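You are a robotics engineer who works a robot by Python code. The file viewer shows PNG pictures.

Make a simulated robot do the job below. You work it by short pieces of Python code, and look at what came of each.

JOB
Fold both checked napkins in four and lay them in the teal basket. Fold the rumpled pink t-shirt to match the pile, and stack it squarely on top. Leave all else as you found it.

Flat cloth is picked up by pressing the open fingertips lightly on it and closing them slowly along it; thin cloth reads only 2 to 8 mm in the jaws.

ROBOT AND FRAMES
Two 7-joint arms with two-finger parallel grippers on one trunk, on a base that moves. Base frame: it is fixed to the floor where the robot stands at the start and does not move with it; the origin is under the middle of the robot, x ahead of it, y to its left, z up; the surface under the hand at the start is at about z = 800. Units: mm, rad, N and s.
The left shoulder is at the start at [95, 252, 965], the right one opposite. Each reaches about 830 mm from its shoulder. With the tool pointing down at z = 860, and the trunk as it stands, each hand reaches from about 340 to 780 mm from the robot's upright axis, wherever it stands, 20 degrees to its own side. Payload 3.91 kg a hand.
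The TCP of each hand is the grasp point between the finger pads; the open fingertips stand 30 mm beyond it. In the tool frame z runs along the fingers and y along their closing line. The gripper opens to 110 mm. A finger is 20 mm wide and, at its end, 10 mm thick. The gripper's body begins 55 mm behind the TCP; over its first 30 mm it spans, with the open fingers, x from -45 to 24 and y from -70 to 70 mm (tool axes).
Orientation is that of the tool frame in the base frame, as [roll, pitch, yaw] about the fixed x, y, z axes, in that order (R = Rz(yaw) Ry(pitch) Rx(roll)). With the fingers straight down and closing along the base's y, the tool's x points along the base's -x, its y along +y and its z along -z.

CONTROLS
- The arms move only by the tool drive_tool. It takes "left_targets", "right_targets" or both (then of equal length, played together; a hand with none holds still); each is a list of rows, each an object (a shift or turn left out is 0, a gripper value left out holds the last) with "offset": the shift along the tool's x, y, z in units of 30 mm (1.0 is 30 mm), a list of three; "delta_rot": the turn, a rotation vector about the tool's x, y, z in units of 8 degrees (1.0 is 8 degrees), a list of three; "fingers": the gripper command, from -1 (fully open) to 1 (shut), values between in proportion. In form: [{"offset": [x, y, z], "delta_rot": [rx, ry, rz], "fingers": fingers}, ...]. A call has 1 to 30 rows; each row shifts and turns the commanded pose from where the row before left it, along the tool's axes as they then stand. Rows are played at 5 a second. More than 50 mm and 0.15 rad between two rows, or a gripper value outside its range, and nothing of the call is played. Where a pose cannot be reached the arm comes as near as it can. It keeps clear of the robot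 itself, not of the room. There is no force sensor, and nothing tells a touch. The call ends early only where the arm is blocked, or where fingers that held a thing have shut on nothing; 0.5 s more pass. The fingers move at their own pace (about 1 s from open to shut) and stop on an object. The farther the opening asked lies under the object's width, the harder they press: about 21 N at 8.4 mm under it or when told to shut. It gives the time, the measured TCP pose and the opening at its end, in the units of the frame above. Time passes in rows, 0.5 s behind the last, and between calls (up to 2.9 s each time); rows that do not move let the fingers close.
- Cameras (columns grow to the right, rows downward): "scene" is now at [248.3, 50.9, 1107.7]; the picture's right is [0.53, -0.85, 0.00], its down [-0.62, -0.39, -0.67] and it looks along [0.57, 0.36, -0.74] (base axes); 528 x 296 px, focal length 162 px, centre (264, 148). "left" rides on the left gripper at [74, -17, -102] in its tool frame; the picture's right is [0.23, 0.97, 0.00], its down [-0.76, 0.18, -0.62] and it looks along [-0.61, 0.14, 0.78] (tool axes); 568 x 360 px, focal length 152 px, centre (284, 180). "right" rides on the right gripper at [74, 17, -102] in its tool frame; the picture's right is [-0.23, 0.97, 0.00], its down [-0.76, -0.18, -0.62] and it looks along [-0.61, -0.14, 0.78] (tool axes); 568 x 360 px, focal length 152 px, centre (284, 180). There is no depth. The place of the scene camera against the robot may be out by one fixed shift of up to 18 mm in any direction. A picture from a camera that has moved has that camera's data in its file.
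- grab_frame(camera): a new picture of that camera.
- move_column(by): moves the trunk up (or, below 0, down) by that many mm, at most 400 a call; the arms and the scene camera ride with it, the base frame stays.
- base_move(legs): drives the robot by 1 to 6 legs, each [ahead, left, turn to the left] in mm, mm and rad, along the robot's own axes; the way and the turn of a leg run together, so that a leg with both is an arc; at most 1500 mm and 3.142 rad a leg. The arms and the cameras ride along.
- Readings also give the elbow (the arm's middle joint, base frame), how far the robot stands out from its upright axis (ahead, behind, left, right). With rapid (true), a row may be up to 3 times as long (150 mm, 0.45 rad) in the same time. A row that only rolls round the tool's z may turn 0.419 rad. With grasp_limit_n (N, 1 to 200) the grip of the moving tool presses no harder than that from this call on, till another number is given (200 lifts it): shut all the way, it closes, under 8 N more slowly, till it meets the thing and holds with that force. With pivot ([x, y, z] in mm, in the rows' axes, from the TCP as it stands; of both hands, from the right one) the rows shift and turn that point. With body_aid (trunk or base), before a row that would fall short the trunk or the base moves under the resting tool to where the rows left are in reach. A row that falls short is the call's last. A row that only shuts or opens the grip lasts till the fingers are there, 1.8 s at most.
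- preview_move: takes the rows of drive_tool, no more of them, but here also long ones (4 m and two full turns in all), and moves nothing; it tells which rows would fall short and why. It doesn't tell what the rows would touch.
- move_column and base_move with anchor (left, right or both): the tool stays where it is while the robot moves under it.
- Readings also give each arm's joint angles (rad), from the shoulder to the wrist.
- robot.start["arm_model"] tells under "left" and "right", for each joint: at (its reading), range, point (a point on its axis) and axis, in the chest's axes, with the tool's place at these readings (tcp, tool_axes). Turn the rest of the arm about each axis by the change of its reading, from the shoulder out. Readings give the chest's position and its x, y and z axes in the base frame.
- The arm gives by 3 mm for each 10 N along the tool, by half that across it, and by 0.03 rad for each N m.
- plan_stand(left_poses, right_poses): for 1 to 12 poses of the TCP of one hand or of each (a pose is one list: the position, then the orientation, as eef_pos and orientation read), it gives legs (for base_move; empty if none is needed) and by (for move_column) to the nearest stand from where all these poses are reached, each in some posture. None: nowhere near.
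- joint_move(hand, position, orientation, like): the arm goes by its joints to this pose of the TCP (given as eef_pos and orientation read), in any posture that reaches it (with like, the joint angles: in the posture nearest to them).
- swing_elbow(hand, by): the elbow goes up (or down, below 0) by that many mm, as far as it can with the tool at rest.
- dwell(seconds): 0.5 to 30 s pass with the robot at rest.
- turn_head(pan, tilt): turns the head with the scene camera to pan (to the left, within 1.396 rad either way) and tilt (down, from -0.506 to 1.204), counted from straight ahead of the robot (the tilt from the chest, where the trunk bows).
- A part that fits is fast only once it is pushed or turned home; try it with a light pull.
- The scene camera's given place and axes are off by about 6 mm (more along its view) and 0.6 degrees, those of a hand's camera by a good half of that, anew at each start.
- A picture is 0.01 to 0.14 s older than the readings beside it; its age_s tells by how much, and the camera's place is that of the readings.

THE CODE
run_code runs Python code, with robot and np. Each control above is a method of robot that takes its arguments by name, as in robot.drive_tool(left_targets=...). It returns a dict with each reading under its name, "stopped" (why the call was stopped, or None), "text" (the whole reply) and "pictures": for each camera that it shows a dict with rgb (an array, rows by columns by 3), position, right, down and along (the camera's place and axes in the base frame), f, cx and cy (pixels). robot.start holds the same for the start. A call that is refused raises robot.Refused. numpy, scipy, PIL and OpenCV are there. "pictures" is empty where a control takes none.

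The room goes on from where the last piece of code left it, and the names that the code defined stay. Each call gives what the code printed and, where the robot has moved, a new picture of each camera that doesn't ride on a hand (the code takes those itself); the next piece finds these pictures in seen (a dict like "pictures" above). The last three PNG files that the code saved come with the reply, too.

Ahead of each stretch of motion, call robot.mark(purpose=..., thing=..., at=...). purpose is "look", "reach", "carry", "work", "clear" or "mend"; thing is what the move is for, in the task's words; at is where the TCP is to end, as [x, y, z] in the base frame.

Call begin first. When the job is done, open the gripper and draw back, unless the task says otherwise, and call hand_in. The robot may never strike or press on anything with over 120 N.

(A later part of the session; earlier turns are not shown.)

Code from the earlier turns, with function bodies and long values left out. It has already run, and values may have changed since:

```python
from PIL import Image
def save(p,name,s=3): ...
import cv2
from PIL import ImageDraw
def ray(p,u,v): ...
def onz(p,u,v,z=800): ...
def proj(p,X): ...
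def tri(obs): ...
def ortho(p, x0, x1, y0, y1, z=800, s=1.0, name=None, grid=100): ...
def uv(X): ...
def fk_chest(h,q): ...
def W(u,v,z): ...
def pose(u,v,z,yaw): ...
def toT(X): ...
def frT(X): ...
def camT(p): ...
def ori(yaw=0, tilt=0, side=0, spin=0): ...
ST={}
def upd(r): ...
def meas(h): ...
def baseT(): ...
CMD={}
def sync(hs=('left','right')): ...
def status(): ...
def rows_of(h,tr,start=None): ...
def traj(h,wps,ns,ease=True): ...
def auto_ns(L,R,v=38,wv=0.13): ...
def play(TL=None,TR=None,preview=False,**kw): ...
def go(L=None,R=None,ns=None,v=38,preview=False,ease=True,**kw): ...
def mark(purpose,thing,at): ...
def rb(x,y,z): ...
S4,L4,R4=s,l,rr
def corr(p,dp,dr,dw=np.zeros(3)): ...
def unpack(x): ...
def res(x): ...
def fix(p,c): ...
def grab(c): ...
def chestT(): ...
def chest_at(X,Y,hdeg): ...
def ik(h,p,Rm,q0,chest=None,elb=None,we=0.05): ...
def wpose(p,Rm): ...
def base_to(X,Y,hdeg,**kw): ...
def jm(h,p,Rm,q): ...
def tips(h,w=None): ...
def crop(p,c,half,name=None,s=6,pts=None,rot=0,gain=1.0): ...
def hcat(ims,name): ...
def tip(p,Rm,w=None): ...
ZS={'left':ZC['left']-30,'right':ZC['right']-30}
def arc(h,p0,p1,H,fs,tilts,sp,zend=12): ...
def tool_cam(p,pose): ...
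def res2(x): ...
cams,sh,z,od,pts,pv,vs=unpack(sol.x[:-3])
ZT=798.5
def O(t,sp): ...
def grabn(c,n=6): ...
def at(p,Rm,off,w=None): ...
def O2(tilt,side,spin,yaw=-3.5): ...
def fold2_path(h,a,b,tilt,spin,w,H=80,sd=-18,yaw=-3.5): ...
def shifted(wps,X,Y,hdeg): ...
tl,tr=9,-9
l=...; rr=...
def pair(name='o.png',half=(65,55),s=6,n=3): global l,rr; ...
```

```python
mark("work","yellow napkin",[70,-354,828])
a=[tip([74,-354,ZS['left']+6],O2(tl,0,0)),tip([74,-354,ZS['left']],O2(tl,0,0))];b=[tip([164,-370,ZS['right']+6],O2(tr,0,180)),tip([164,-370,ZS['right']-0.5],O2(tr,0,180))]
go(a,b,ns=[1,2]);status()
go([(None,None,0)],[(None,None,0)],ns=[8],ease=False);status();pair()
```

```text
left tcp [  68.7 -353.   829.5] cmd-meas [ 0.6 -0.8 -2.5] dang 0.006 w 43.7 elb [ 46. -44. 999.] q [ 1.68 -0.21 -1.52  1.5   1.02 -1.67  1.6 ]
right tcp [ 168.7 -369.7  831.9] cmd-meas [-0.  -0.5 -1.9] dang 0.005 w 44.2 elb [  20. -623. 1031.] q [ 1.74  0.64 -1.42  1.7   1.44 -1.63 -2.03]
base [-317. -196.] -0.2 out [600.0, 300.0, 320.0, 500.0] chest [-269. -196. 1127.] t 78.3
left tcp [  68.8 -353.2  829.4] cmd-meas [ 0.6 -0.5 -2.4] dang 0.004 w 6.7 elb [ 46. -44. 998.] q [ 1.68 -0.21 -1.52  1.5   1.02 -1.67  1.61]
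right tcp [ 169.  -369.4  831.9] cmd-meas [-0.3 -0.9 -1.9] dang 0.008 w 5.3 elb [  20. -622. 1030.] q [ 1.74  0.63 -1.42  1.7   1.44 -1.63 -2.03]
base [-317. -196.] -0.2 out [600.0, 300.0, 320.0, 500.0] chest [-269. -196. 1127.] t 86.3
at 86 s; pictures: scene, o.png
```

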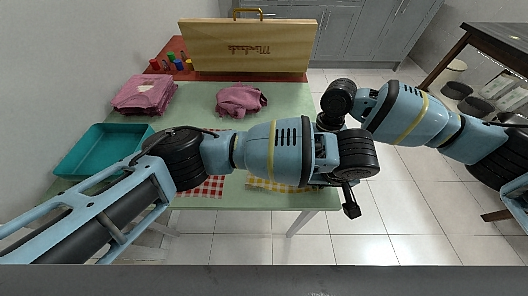

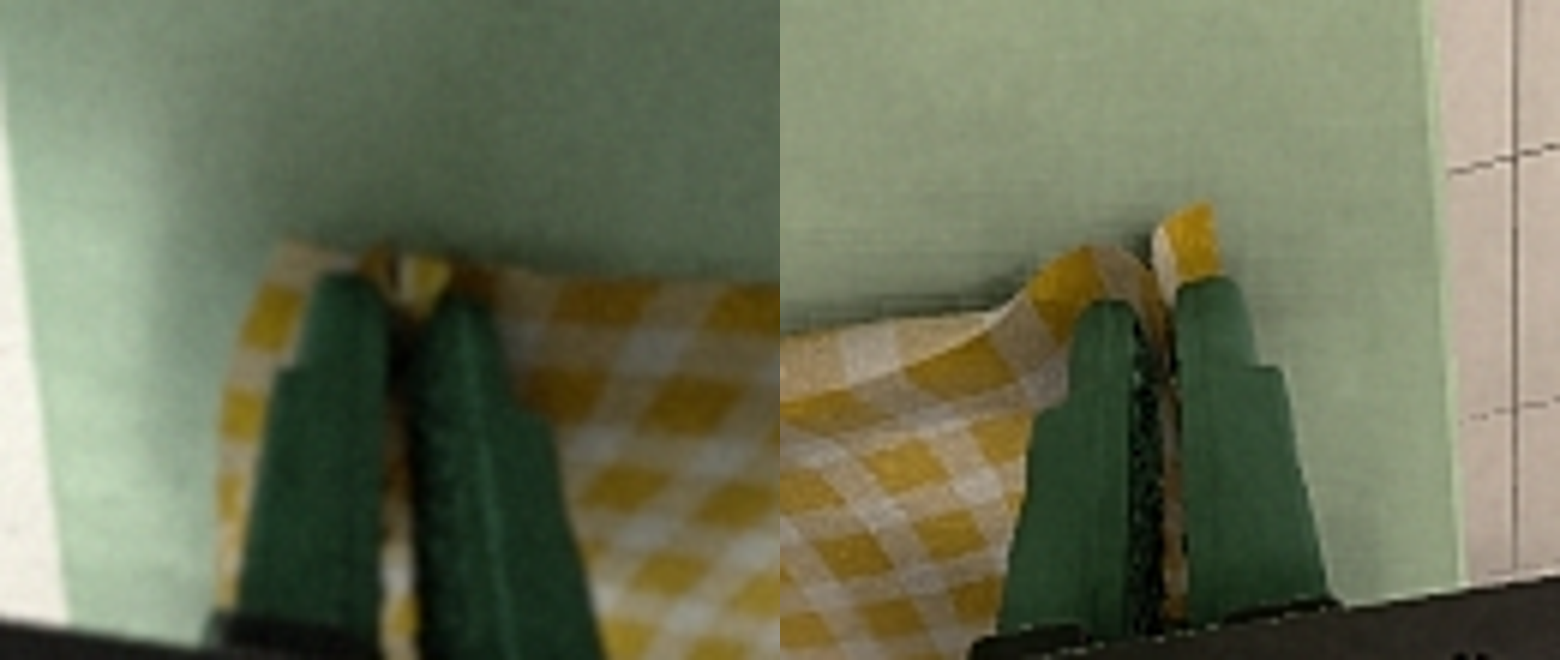

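```python
mark("work","yellow napkin",[82,-200,845])
Lw=fold2_path('left',[74,-354],[84,-199],tl,0,0,H=66,sd=-15);Rw=fold2_path('right',[164,-370],[174,-211],tr,180,0,H=66,sd=-15)
r=go(Lw,Rw,ns=[2,3,2,2,2,2],preview=True)
if 'every row' in r['text']:
    go(Lw[:5],Rw[:5],ns=[2,3,2,2,2]);status();pair(half=(80,65),s=5)
    hcat([ortho(l,30,220,-310,-110,ZS['left']+2,3.5,grid=20),ortho(rr,30,220,-310,-110,ZS['right']+2,3.5,grid=20)],'o2.png')
```

```text
PREVIEW every row is in reach
left tcp [  78.8 -199.   865. ] cmd-meas [ 0.5 -1.2 -0.3] dang 0.004 w 2.2 elb [ 43. 149. 987.] q [ 1.63  0.37 -1.36  2.08  1.08 -1.57  1.53]
right tcp [ 178.4 -212.7  868.7] cmd-meas [ 0.  -0.3 -0.5] dang 0.005 w 3.0 elb [  80. -448. 1080.] q [ 1.96  0.09 -1.62  1.32  1.56 -1.76 -1.86]
base [-317. -196.] -0.2 out [610.0, 300.0, 410.0, 320.0] chest [-268. -196. 1127.] t 89.0
at 89 s; pictures: scene, o.png, o2.png
```

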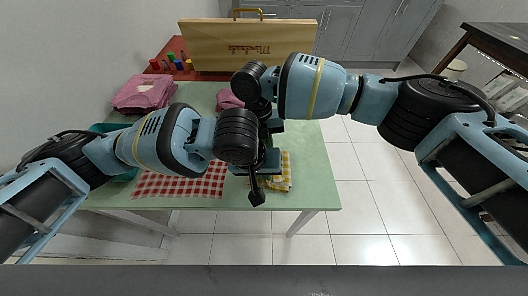

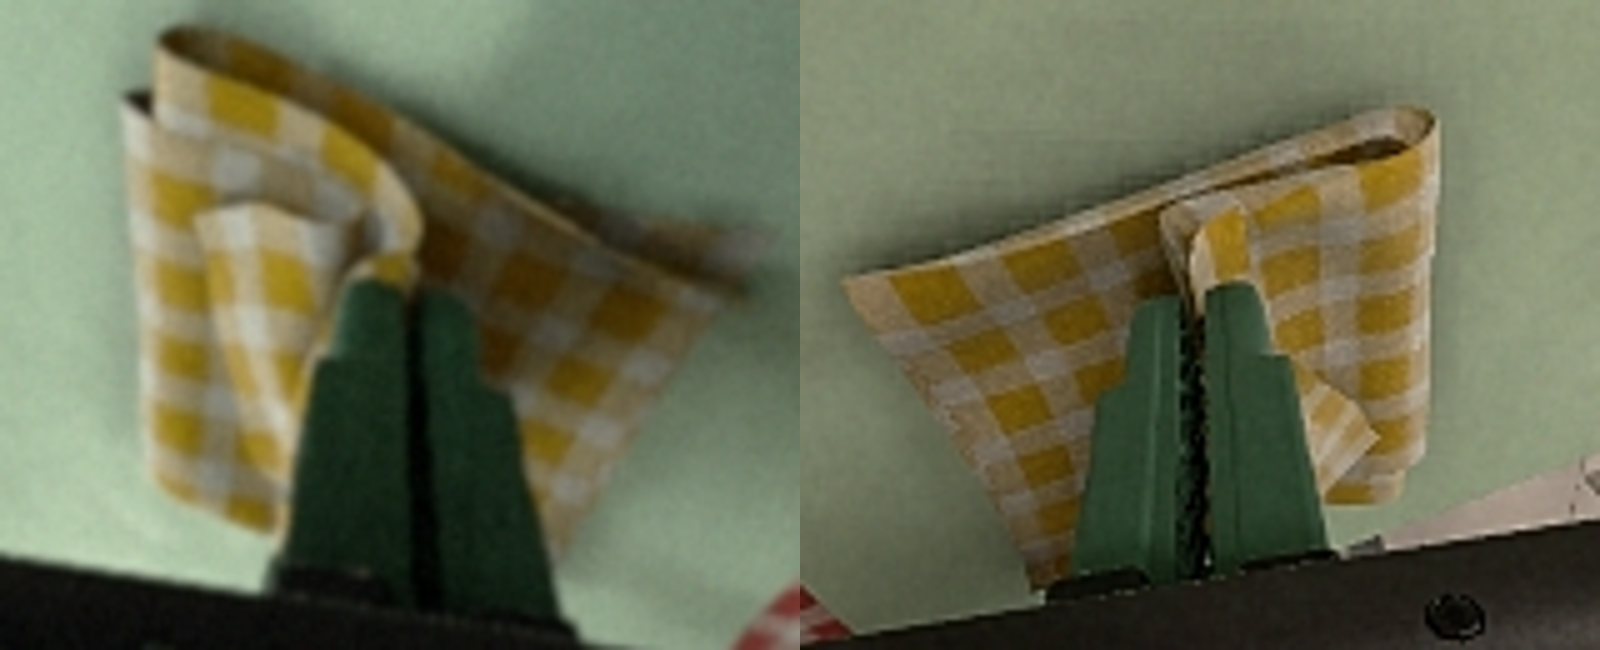

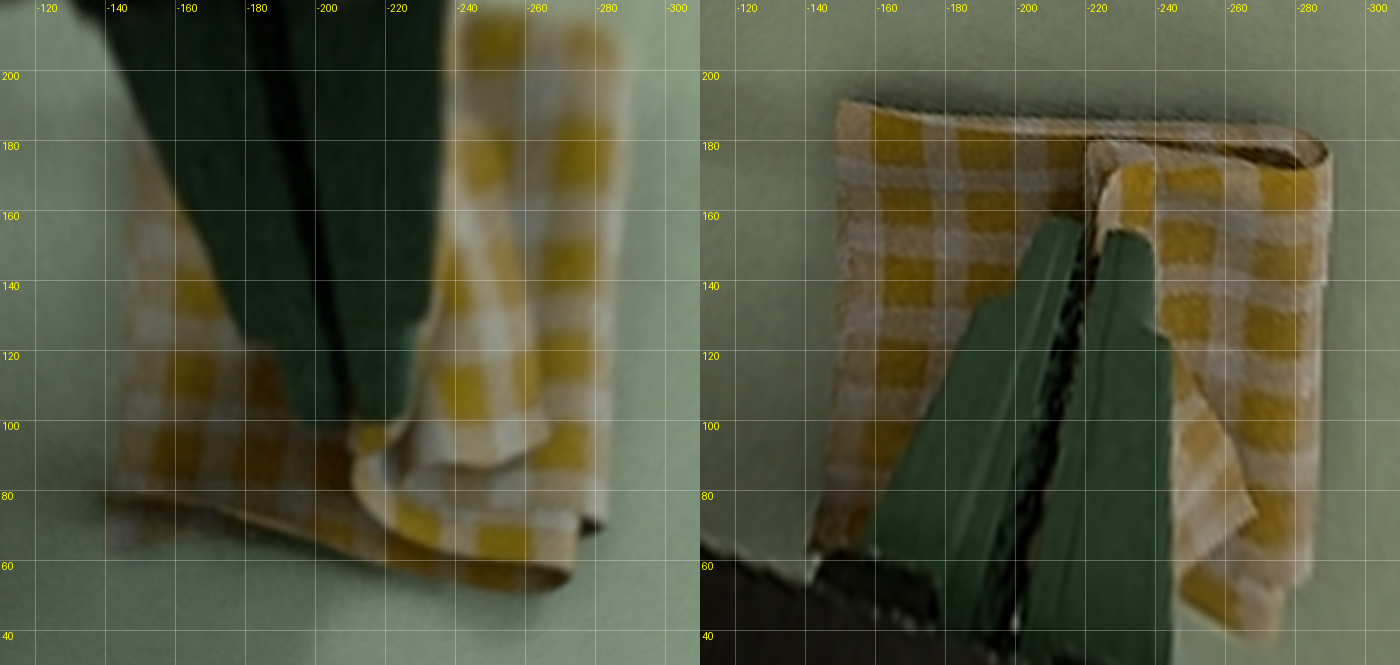

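```python
go([tip([86,-189,ZS['left']+12],O2(tl,-15,0))],[tip([174,-196,ZS['right']+12],O2(tr,-15,180))],ns=[3])
mark("clear","yellow napkin",[80,-100,900])
Lw=[tip([86,-184,ZS['left']+12],O2(tl,-10,0),18),tip([88,-140,ZS['left']+14],O2(tl,0,0),18),tip([80,-110,ZS['left']+70],O2(tl,0,0),40)]
Rw=[tip([174,-191,ZS['right']+12],O2(tr,-10,180),18),tip([176,-150,ZS['right']+14],O2(tr,0,180),18),tip([200,-200,ZS['right']+80],O2(tr,0,180),40)]
r=go(Lw,Rw,ns=[2,4,3],preview=True)
if 'every row' in r['text']:
    go(Lw,Rw,ns=[2,4,3]);status();pair(half=(80,65),s=5)
    hcat([ortho(l,30,220,-310,-110,ZS['left']+2,3.5,grid=20),ortho(rr,30,220,-310,-110,ZS['right']+2,3.5,grid=20)],'o2.png')
```

```text
PREVIEW every row is in reach
left tcp [  75.3 -109.1  896.3] cmd-meas [-0.  -0.6  0.7] dang 0.003 w 40.0 elb [  42.  198. 1040.] q [ 1.78  0.53 -1.4   2.22  1.23 -1.74  1.57]
right tcp [ 204.6 -199.5  910.5] cmd-meas [ 0.1 -0.8  0. ] dang 0.003 w 40.2 elb [  80. -468. 1089.] q [ 1.96  0.15 -1.49  1.3   1.6  -1.67 -1.92]
base [-317. -196.] -0.2 out [640.0, 300.0, 460.0, 340.0] chest [-269. -196. 1129.] t 92.5
at 93 s; pictures: scene, o.png, o2.png
```

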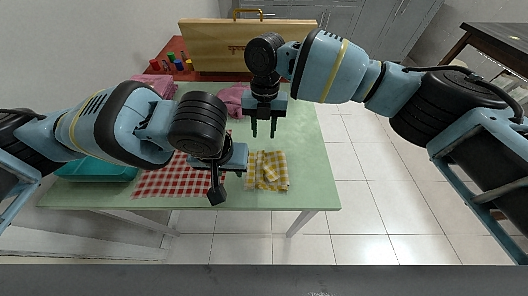

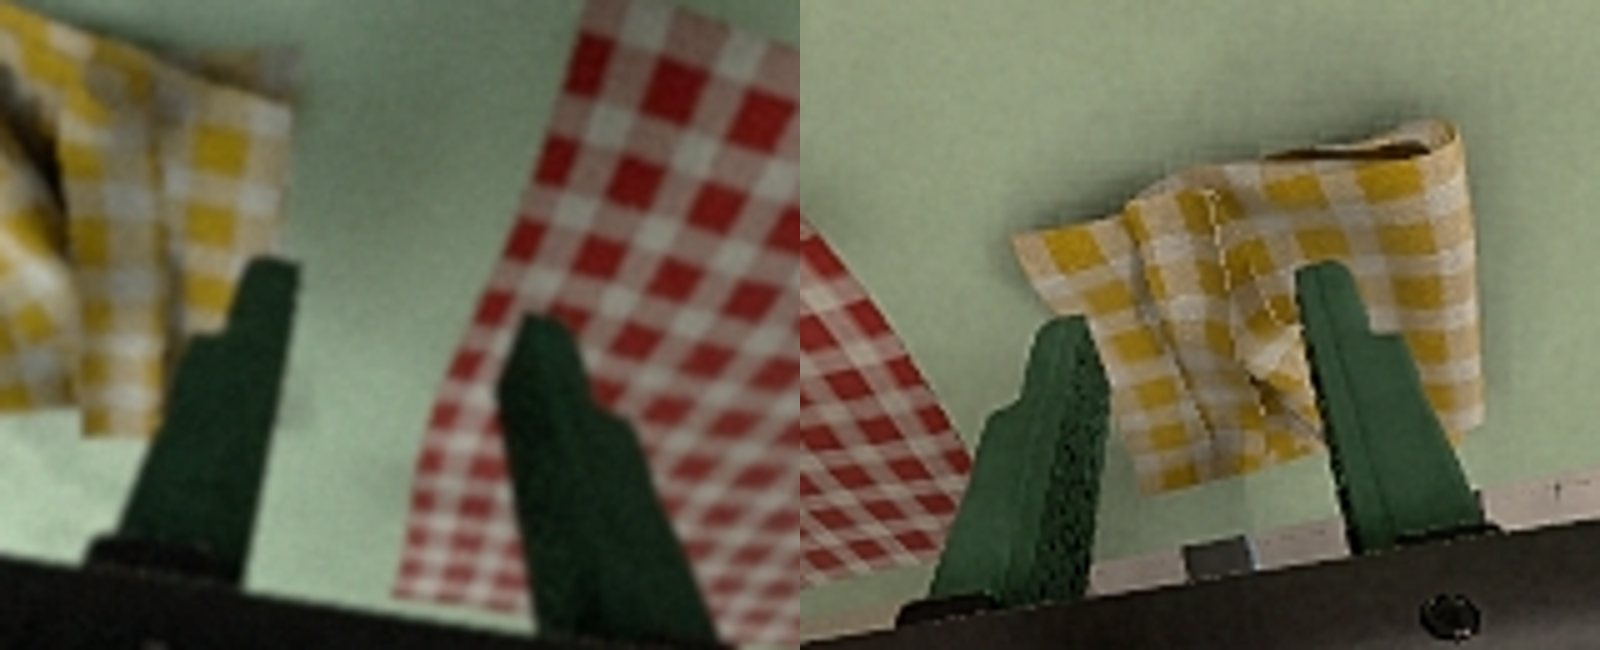

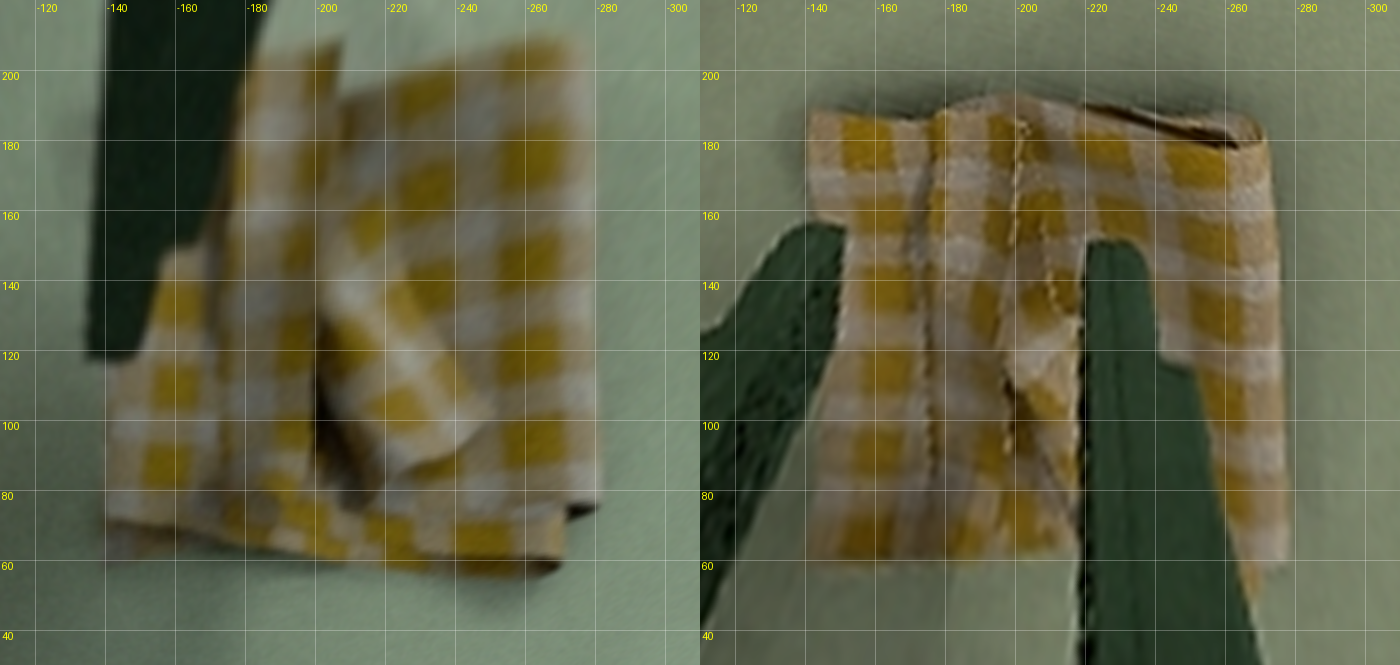

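```python
mark("reach","yellow napkin",[136,-258,850])
Lw=[tip([110,-180,ZS['left']+65],ori(0),38),tip([136,-257,ZS['left']+22],ori(0),38)]
Rw=[([200,-370,950],ori(0,0,0,135),44),([160,-460,960],ori(0,0,0,90),44)]
r=go(Lw,Rw,preview=True)
if 'every row' in r['text']:
    go(Lw,Rw);status();l=grabn('left',3);s=grabn('scene',3)
    hcat([crop(l,tips('left').mean(0),(80,65),gain=1.3,s=5),ortho(l,30,220,-310,-110,ZS['left']+5,3.5,grid=20)],'o2.png')
    s4=fix(S4,'scene');r4=fix(R4,'right')
    hcat([ortho(s,60,330,160,450,ZT,2,grid=20),ortho(r4,60,330,160,450,ZT,2,grid=20),ortho(s,60,330,160,450,ZT+55,2,grid=20)],'o.png')
```

```text
PREVIEW every row is in reach
left tcp [ 135.9 -256.8  849.6] cmd-meas [ 0.1 -0.2 -0.2] dang 0.003 w 37.0 elb [  70.   44. 1023.] q [ 1.77  0.06 -1.45  1.53  1.26 -1.66  1.45]
right tcp [ 160.9 -459.5  960.6] cmd-meas [-0.9 -0.5 -0.6] dang 0.005 w 43.2 elb [ -30. -699. 1115.] q [ 2.04  0.94 -1.44  1.93  1.59 -1.68 -0.57]
base [-317. -196.] -0.2 out [540.0, 300.0, 320.0, 570.0] chest [-269. -196. 1127.] t 95.6
at 96 s; pictures: scene, o2.png, o.png
```

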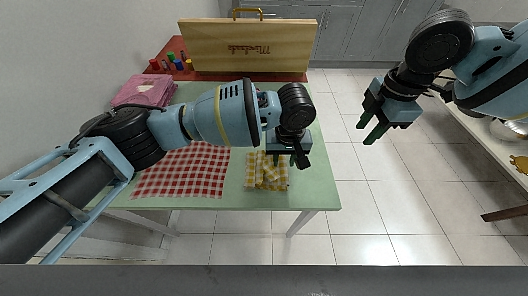

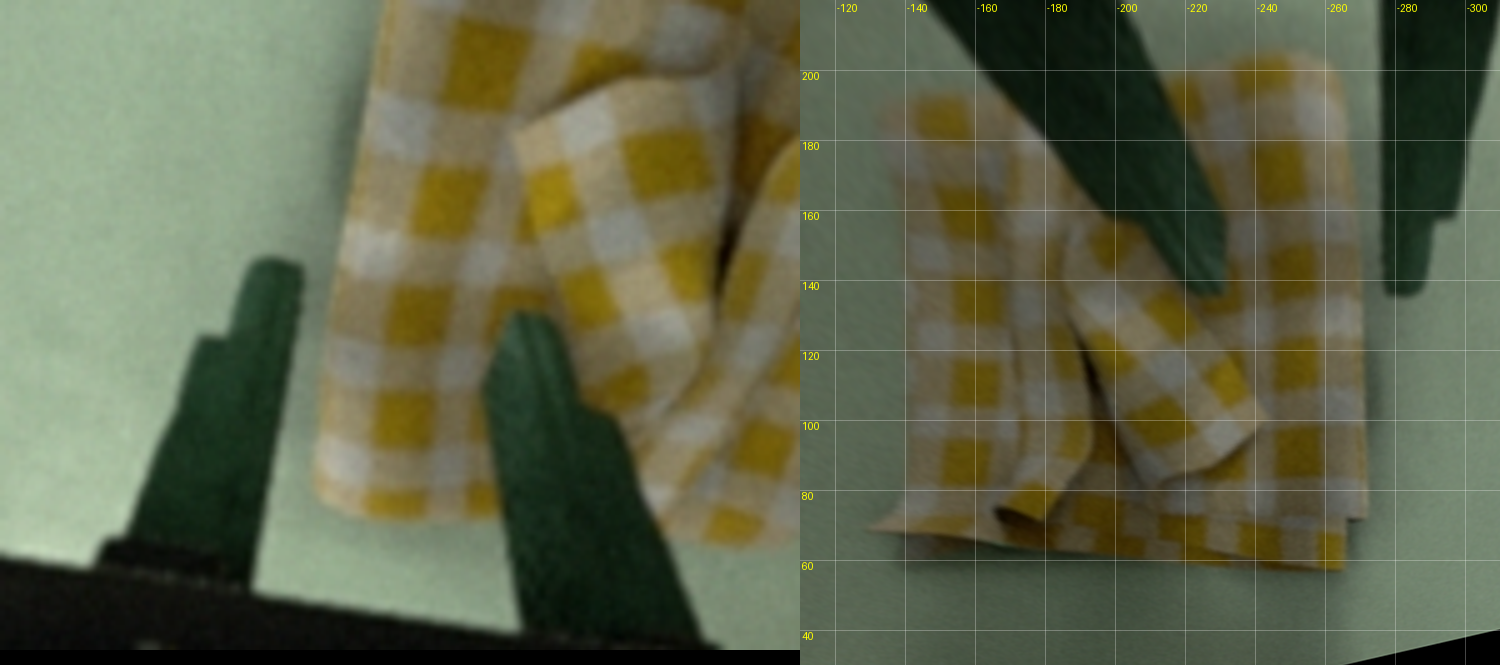

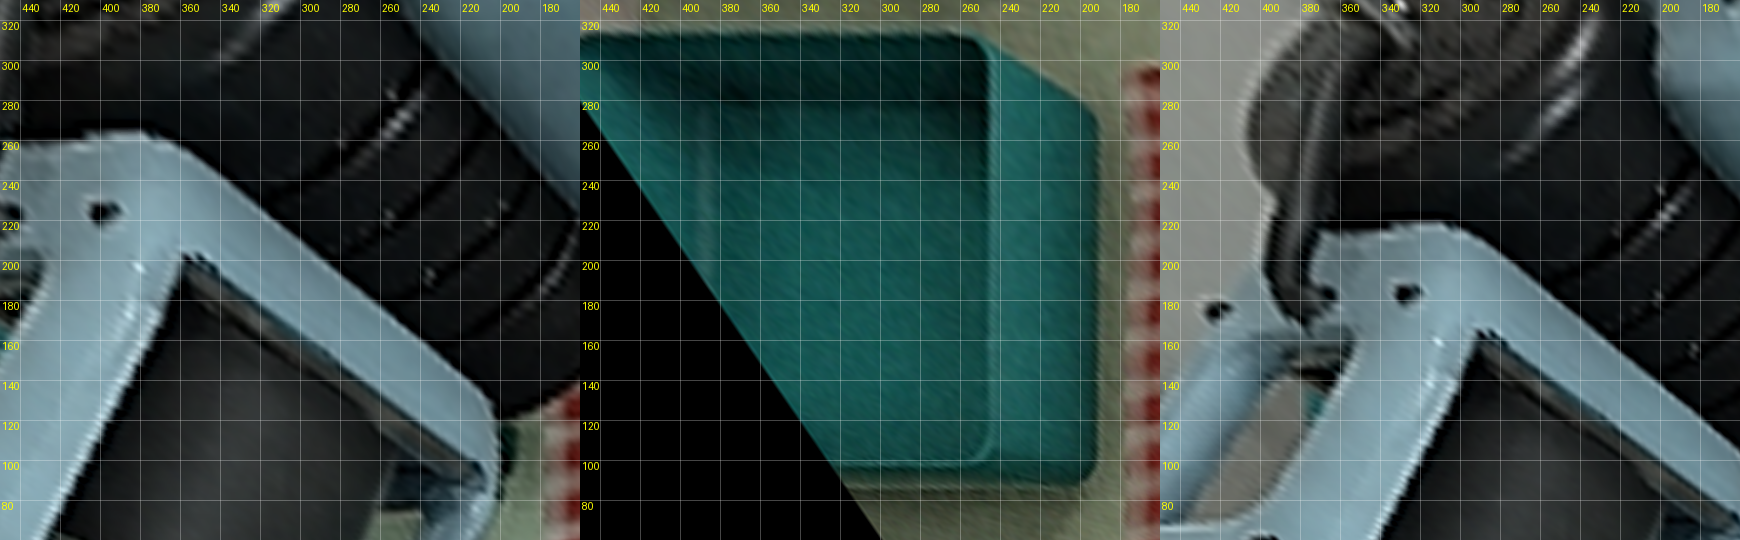

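```python
def close(hs,n=8,w=0):
    # tiny sink per row keeps the rows at their normal pace
    a={h:[(CMD[h][0]+[0,0,-0.2],None,w),(CMD[h][0]+[0,0,-0.3],None,w)] for h in hs}
    go(a.get('left'),a.get('right'),ns=[n,2],ease=False)
mark("reach","yellow napkin",[140,-252,828])
go([tip([141,-252,ZS['left']+10],ori(0,0,1.5),40),tip([141,-252,ZS['left']-0.5],ori(0,0,1.5),40)],ns=[2,2]);status()
close(['left']);status();l=grabn('left',3)
hcat([crop(l,tips('left').mean(0),(80,85),gain=1.3,s=5),ortho(l,30,220,-310,-110,ZS['left']+5,3.5,grid=20)],'o2.png')
```

```text
left tcp [ 141.1 -252.5  828. ] cmd-meas [-0.1 -0.3 -1.1] dang 0.004 w 40.0 elb [  67.   42. 1014.] q [ 1.74  0.05 -1.48  1.49  1.24 -1.64  1.42]
right tcp [ 160.7 -459.3  960.5] cmd-meas [-0.7 -0.7 -0.5] dang 0.004 w 43.2 elb [ -30. -699. 1115.] q [ 2.04  0.93 -1.44  1.93  1.59 -1.68 -0.57]
base [-317. -196.] -0.2 out [540.0, 300.0, 310.0, 570.0] chest [-269. -196. 1127.] t 96.6
left tcp [ 140.9 -252.3  828.9] cmd-meas [ 0.1 -0.5 -2.3] dang 0.003 w 7.1 elb [  67.   42. 1014.] q [ 1.74  0.05 -1.48  1.5   1.24 -1.64  1.42]
right tcp [ 160.7 -459.4  960.5] cmd-meas [-0.7 -0.6 -0.5] dang 0.004 w 43.2 elb [ -30. -699. 1115.] q [ 2.04  0.93 -1.44  1.93  1.59 -1.68 -0.57]
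base [-317. -196.] -0.2 out [540.0, 300.0, 310.0, 570.0] chest [-269. -196. 1127.] t 105.0
at 105 s; pictures: scene, o2.png
```

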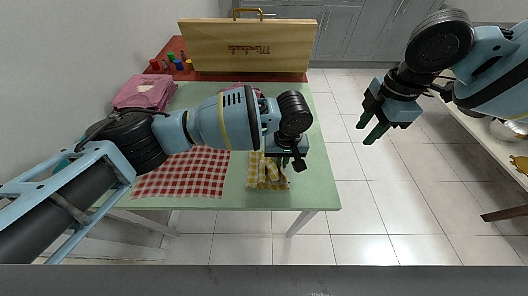

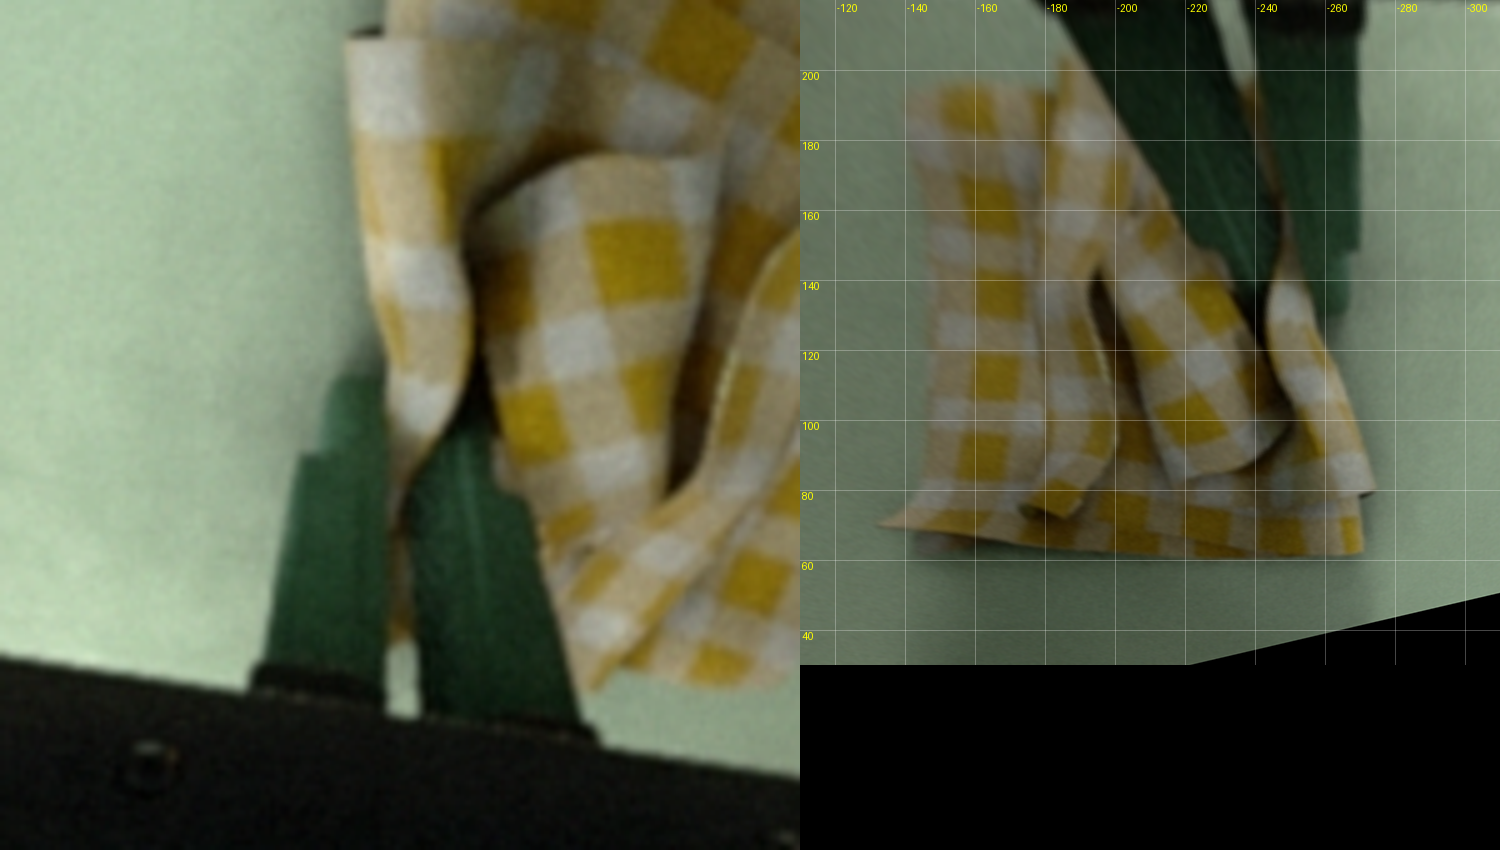

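```python
mark("carry","yellow napkin",[150,-200,1000])
go([tip([141,-245,ZS['left']+50],ori(0)),tip([150,-200,ZS['left']+170],ori(0))],ns=[3,5]);status()
l=grabn('left',3);s=grabn('scene',3);rr=grabn('right',3);c=meas('left')[0]-[0,0,80]
hcat([crop(l,c,(75,100),gain=1.3,s=4),crop(s,c,(35,40),s=10),crop(rr,c,(50,50),s=8,rot=180)],'o2.png')
```

```text
left tcp [ 150.4 -199.5  998.3] cmd-meas [-0.4 -0.5 -0.9] dang 0.004 w 2.6 elb [  81.   96. 1133.] q [ 2.09  0.21 -1.4   1.64  1.61 -1.75  1.44]
right tcp [ 160.1 -459.2  960.6] cmd-meas [-0.1 -0.8 -0.6] dang 0.003 w 43.2 elb [ -31. -699. 1116.] q [ 2.03  0.94 -1.44  1.94  1.59 -1.68 -0.57]
base [-317. -196.] -0.2 out [540.0, 300.0, 360.0, 570.0] chest [-269. -196. 1129.] t 107.1
at 108 s; pictures: scene
```

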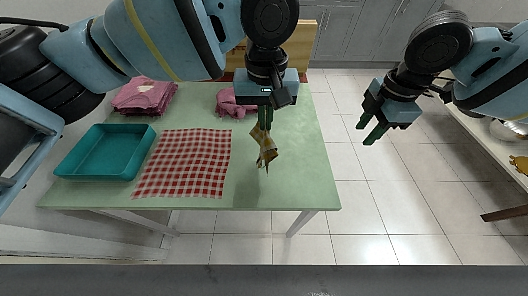

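View /workdir/runs/start0/o2.png

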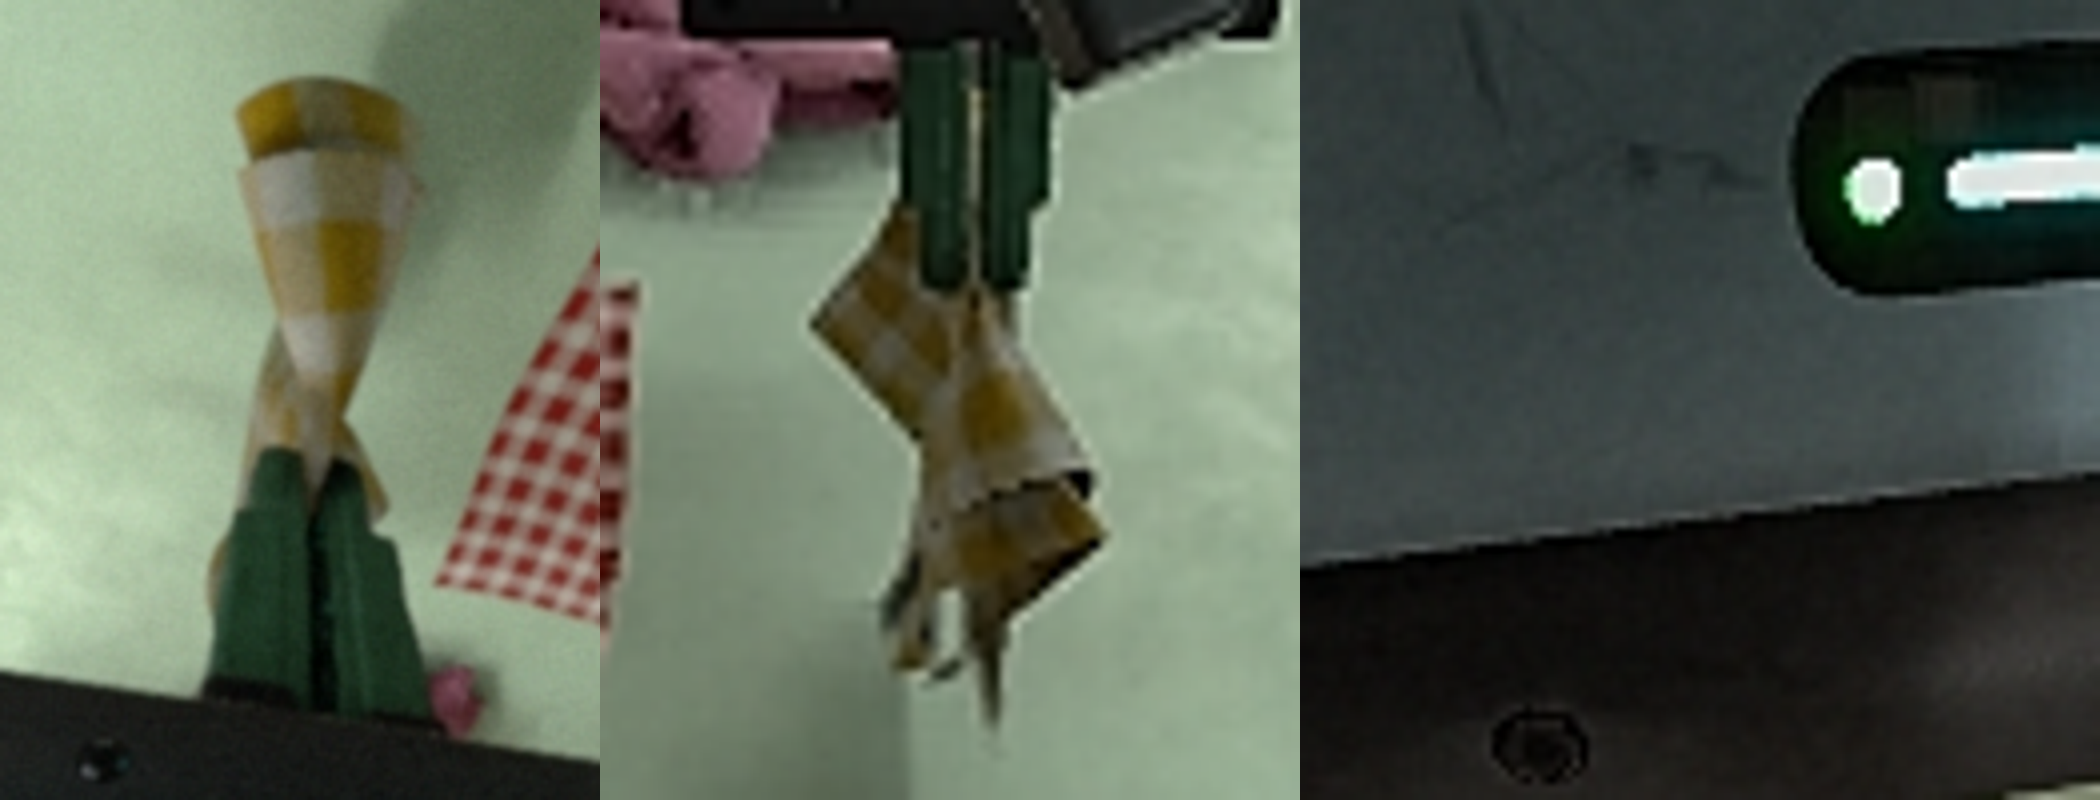

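```python
mark("look","yellow napkin",[170,-190,1040])
Lw=[tip([170,-190,ZS['left']+215],ori(0,10,0,65))]
r=go(Lw,preview=True)
if 'every row' in r['text']:
    go(Lw);status()
    l=grabn('left',3);s=grabn('scene',4);c=meas('left')[0]-[0,0,80]
    hcat([crop(l,c,(75,100),gain=1.3,s=4),crop(s,c,(45,40),s=10,gain=1.4)],'o2.png')
```

```text
PREVIEW every row is in reach
left tcp [ 164.9 -189.8 1041.7] cmd-meas [-0.2 -0.2  0.2] dang 0.003 w 2.6 elb [  77.  106. 1162.] q [ 2.18  0.24 -1.37  1.7   1.53 -1.76  2.59]
right tcp [ 160.1 -459.3  960.3] cmd-meas [-0.1 -0.7 -0.3] dang 0.004 w 43.2 elb [ -31. -699. 1116.] q [ 2.04  0.94 -1.44  1.94  1.59 -1.68 -0.57]
base [-317. -196.] -0.2 out [540.0, 300.0, 360.0, 570.0] chest [-269. -196. 1128.] t 110.3
at 111 s; pictures: scene, o2.png
```

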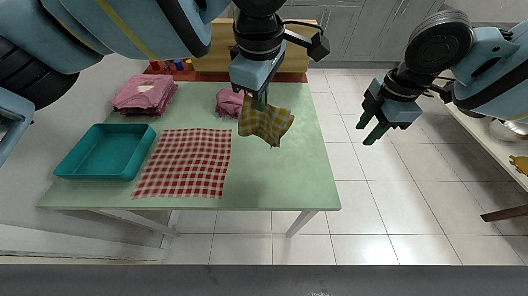

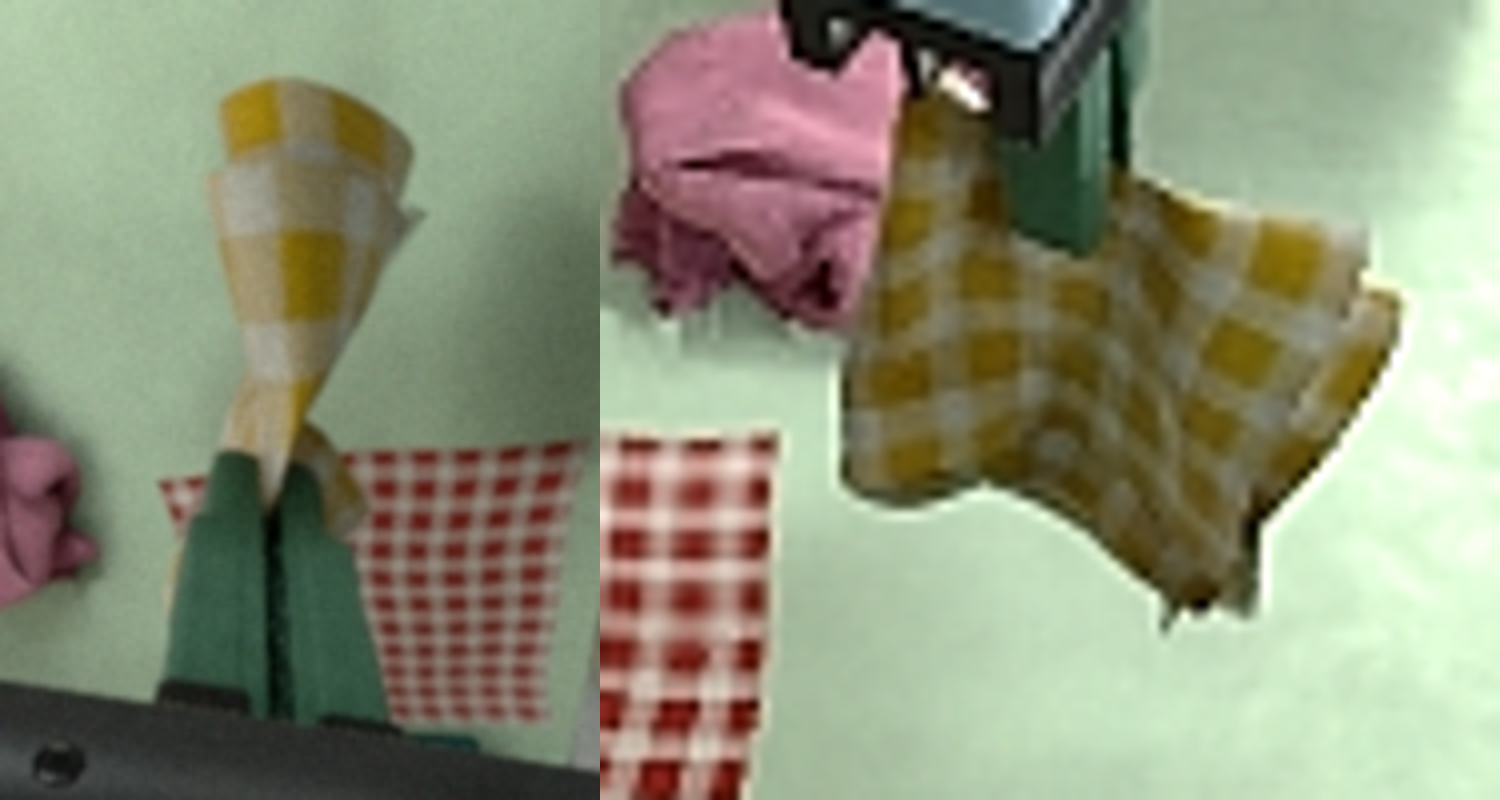

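```python
def plane(p,o,ex,ey,xr,yr,s=3,grid=20,gain=1.0):
    xs=np.arange(xr[0],xr[1],1/s);ys=np.arange(yr[1],yr[0],-1/s);Yy,Xx=np.meshgrid(ys,xs,indexing='ij')
    uvv,a=proj(p,np.array(o)+Xx[...,None]*np.array(ex)+Yy[...,None]*np.array(ey));uvv[a<=1]=-100
    im=cv2.remap(np.clip(p['rgb']*gain,0,255).astype(np.uint8),(uvv[...,0]-0.5).astype(np.float32),(uvv[...,1]-0.5).astype(np.float32),cv2.INTER_CUBIC)
    I=Image.fromarray(im);D=ImageDraw.Draw(I,'RGBA')
    if grid:
        for x in range(int(np.ceil(xr[0]/grid))*grid,int(xr[1]),grid):D.line([((x-xr[0])*s,0),((x-xr[0])*s,I.height)],fill=(255,255,255,50));D.text(((x-xr[0])*s+2,2),str(x),fill=(255,255,0))
        for y in range(int(np.ceil(yr[0]/grid))*grid,int(yr[1]),grid):D.line([(0,(yr[1]-y)*s),(I.width,(yr[1]-y)*s)],fill=(255,255,255,50));D.text((2,(yr[1]-y)*s),str(y),fill=(255,255,0))
    return I
P_,Rm=meas('left');t=P_+30*Rm[:,2];ex=Rm[:,0].copy();ex[2]=0;ex/=np.linalg.norm(ex)
s=grabn('scene',8)
plane(s,t,ex,[0,0,1],(-110,110),(-180,40),s=4,gain=1.5).save('o.png')
```

```text
at 111 s; pictures: o.png
```

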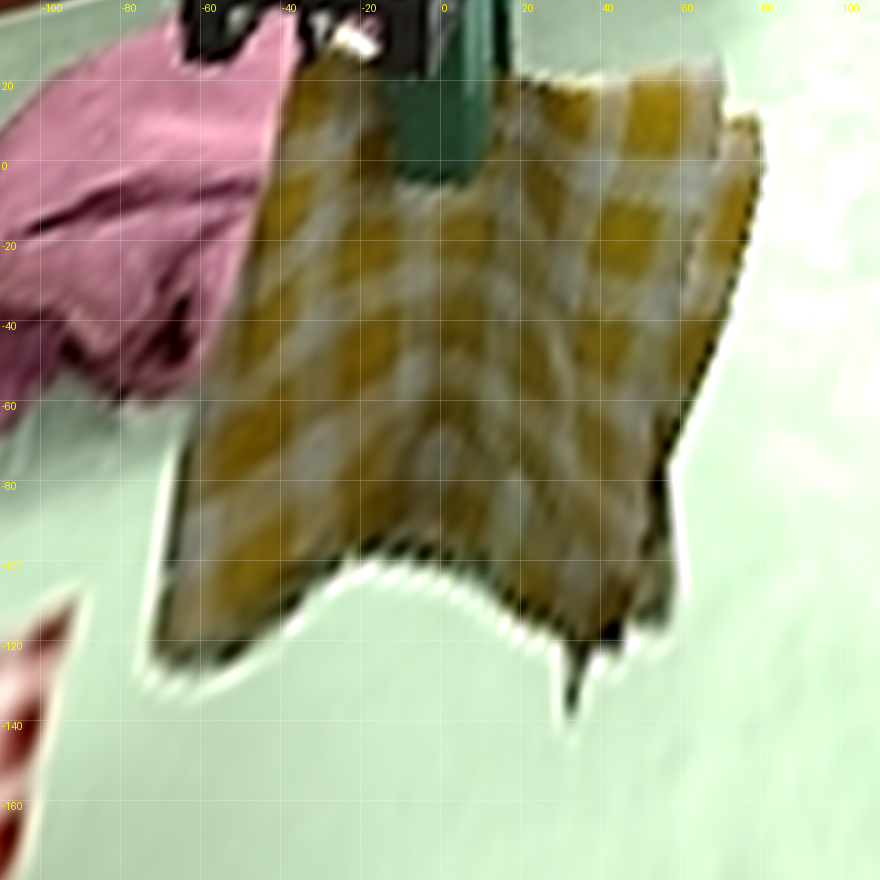

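```python
def onY(p,u,v,Y):
    o,d=ray(p,u,v);return (o+d*(Y-o[1])/d[1]).round()
s3=vs['S3'];s0=vs['S'];l4=vs['L4']
print('door base',onz(l4,735/2,135/2,0).round(),onz(l4,765/2,40/2,0).round(),onz(s3,868/3,628/3,0).round())
print('table far-left corner',onz(vs['S4'],93/3,430/3,ZT).round())
print('plate bottom',tri([(s0,612/3,58/3),(s3,1127/3,473/3)]))
for Y in(440,460):print(Y,'plate',onY(s3,1137/3,434/3,Y),'lever',onY(s3,1120/3,433/3,Y-50),onY(s3,1062/3,421/3,Y-50),'switch',onY(s3,1452/3,372/3,Y),onY(s3,1584/3,300/3,Y),'frame',onY(s3,1215/3,434/3,Y))
```

```text
door base [-137.  444.    0.] [-344.  414.    0.] [-885.  450.    0.]
table far-left corner [ 15. 422. 798.]
plate bottom (array([-152.79514079,  421.65448777,  932.95639015]), [array([ 0.2, -0.2]), array([-0.3,  0.1])])
440 plate [-159.  440. 1011.] lever [-169.  390. 1019.] [-283.  390. 1013.] switch [ 175.  440. 1195.] [ 240.  440. 1289.] frame [ -41.  440. 1046.]
460 plate [-167.  460. 1005.] lever [-177.  410. 1013.] [-293.  410. 1007.] switch [ 173.  460. 1192.] [ 240.  460. 1288.] frame [ -47.  460. 1040.]
at 111 s; pictures: none, as the robot has not moved
```

```python
mark("carry","yellow napkin",[186,335,990])
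base_to(-320,-300,0,anchor='left')
Lw=[tip([180,50,ZS['left']+215],ori(0,5,10,30)),tip([186,300,ZS['left']+205],ori(0,0,22,0)),tip([186,355,ZS['left']+160],ori(0,0,25,0))]
r=go(Lw,preview=True,ns=[8,8,4])
if 'every row' in r['text']:
    go(Lw[:1],ns=[8]);status()
    if toT(ST['left_elbow'])[1]<260: go(Lw[1:],ns=[8,4]);status()
    l=grabn('left',3);s=grabn('scene',3);save(l,'l.png',2);save(s,'s.png',2)
```

```text
base stop: None
PREVIEW every row is in reach
left tcp [ 177.5   45.6 1042.1] cmd-meas [-0.1 -0.8 -0.3] dang 0.005 w 2.6 elb [ -56.  218. 1153.] q [ 2.23  1.02 -1.44  1.84  1.54 -1.88  1.33]
right tcp [ 158.2 -563.9  960.4] cmd-meas [-0.  -0.3 -0.1] dang 0.002 w 43.2 elb [ -32. -804. 1115.] q [ 2.04  0.94 -1.43  1.94  1.59 -1.69 -0.57]
base [-324. -303.] -0.3 out [540.0, 300.0, 590.0, 570.0] chest [-271. -302. 1126.] t 116.3
left tcp [186.1 342.7 985. ] cmd-meas [-0.1 -0.4 -0.4] dang 0.003 w 2.6 elb [-121.  256. 1131.] q [ 2.15  1.25 -1.58  1.33  1.14 -1.68  0.03]
right tcp [ 158.1 -563.9  960.4] cmd-meas [ 0.1 -0.4 -0.1] dang 0.002 w 43.2 elb [ -32. -804. 1117.] q [ 2.03  0.94 -1.44  1.94  1.59 -1.68 -0.57]
base [-324. -303.] -0.3 out [550.0, 300.0, 670.0, 570.0] chest [-272. -302. 1129.] t 119.2
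at 120 s; pictures: scene, l.png, s.png
```

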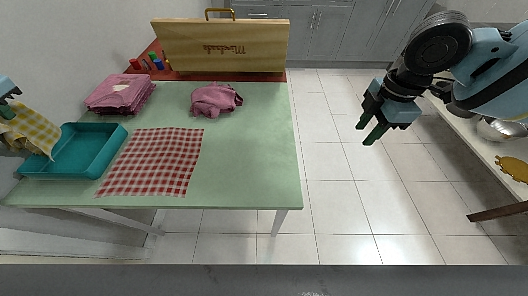

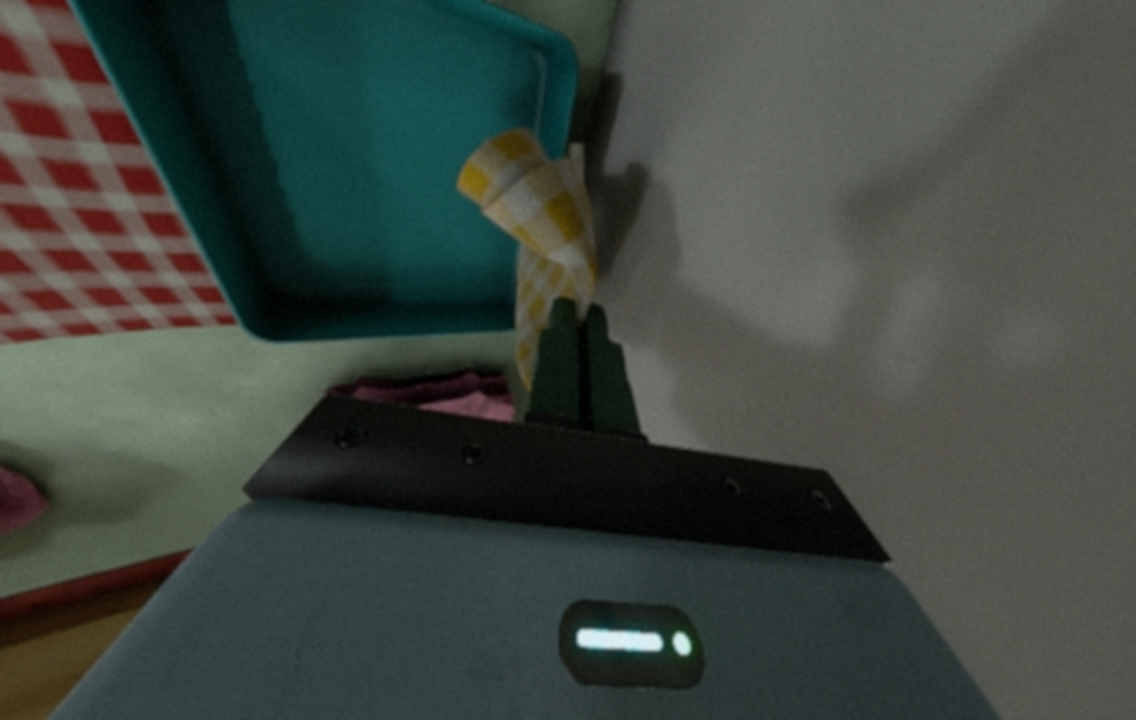

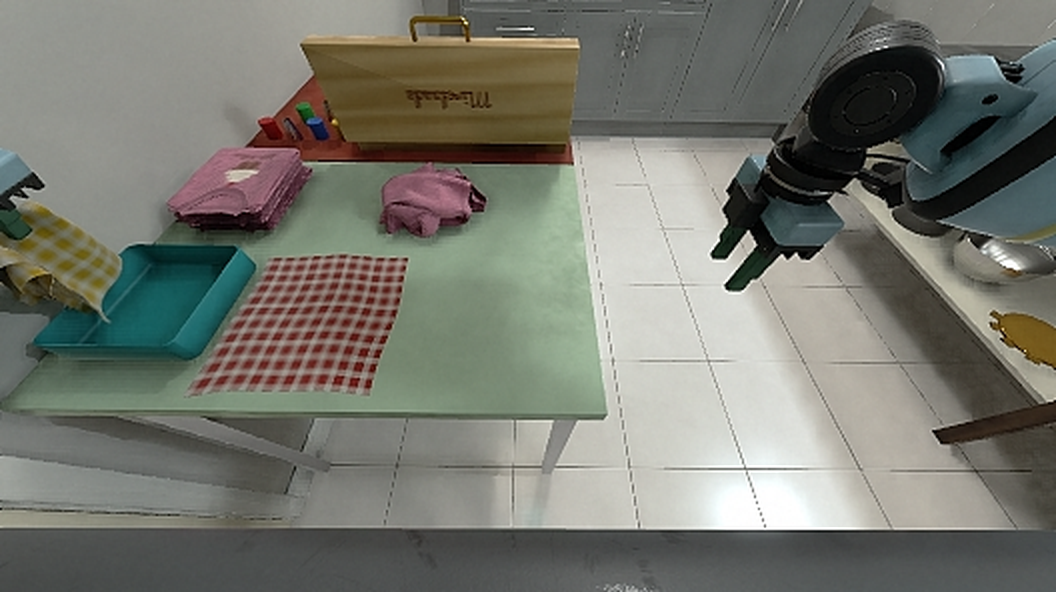

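```python
print('tipA',tri([(s,110/2,322/2),(l,583/2,146/2)]))
print('rim NL',tri([(s,34/2,345/2),(l,566/2,38/2)]),'rim FR',tri([(s,243/2,247/2),(l,258/2,337/2)]))
hcat([ortho(l,60,330,160,450,ZT+52,2,grid=20),ortho(s,60,330,160,450,ZT+52,2,grid=20),crop(s,[186,355,900],(35,40),s=7,gain=1.3)],'o.png')
```

```text
tipA (array([148.03521982, 419.04595162, 780.00984516]), [array([-9.5,  4.4]), array([-9.4, 11.5])])
rim NL (array([ 82.93414537, 369.80994739, 853.56911887]), [array([-1.5,  0.6]), array([-1.7,  2.5])]) rim FR (array([275.58270525, 190.97163777, 841.45032282]), [array([-0.2,  1.5]), array([-0.1,  4. ])])
at 120 s; pictures: o.png
```

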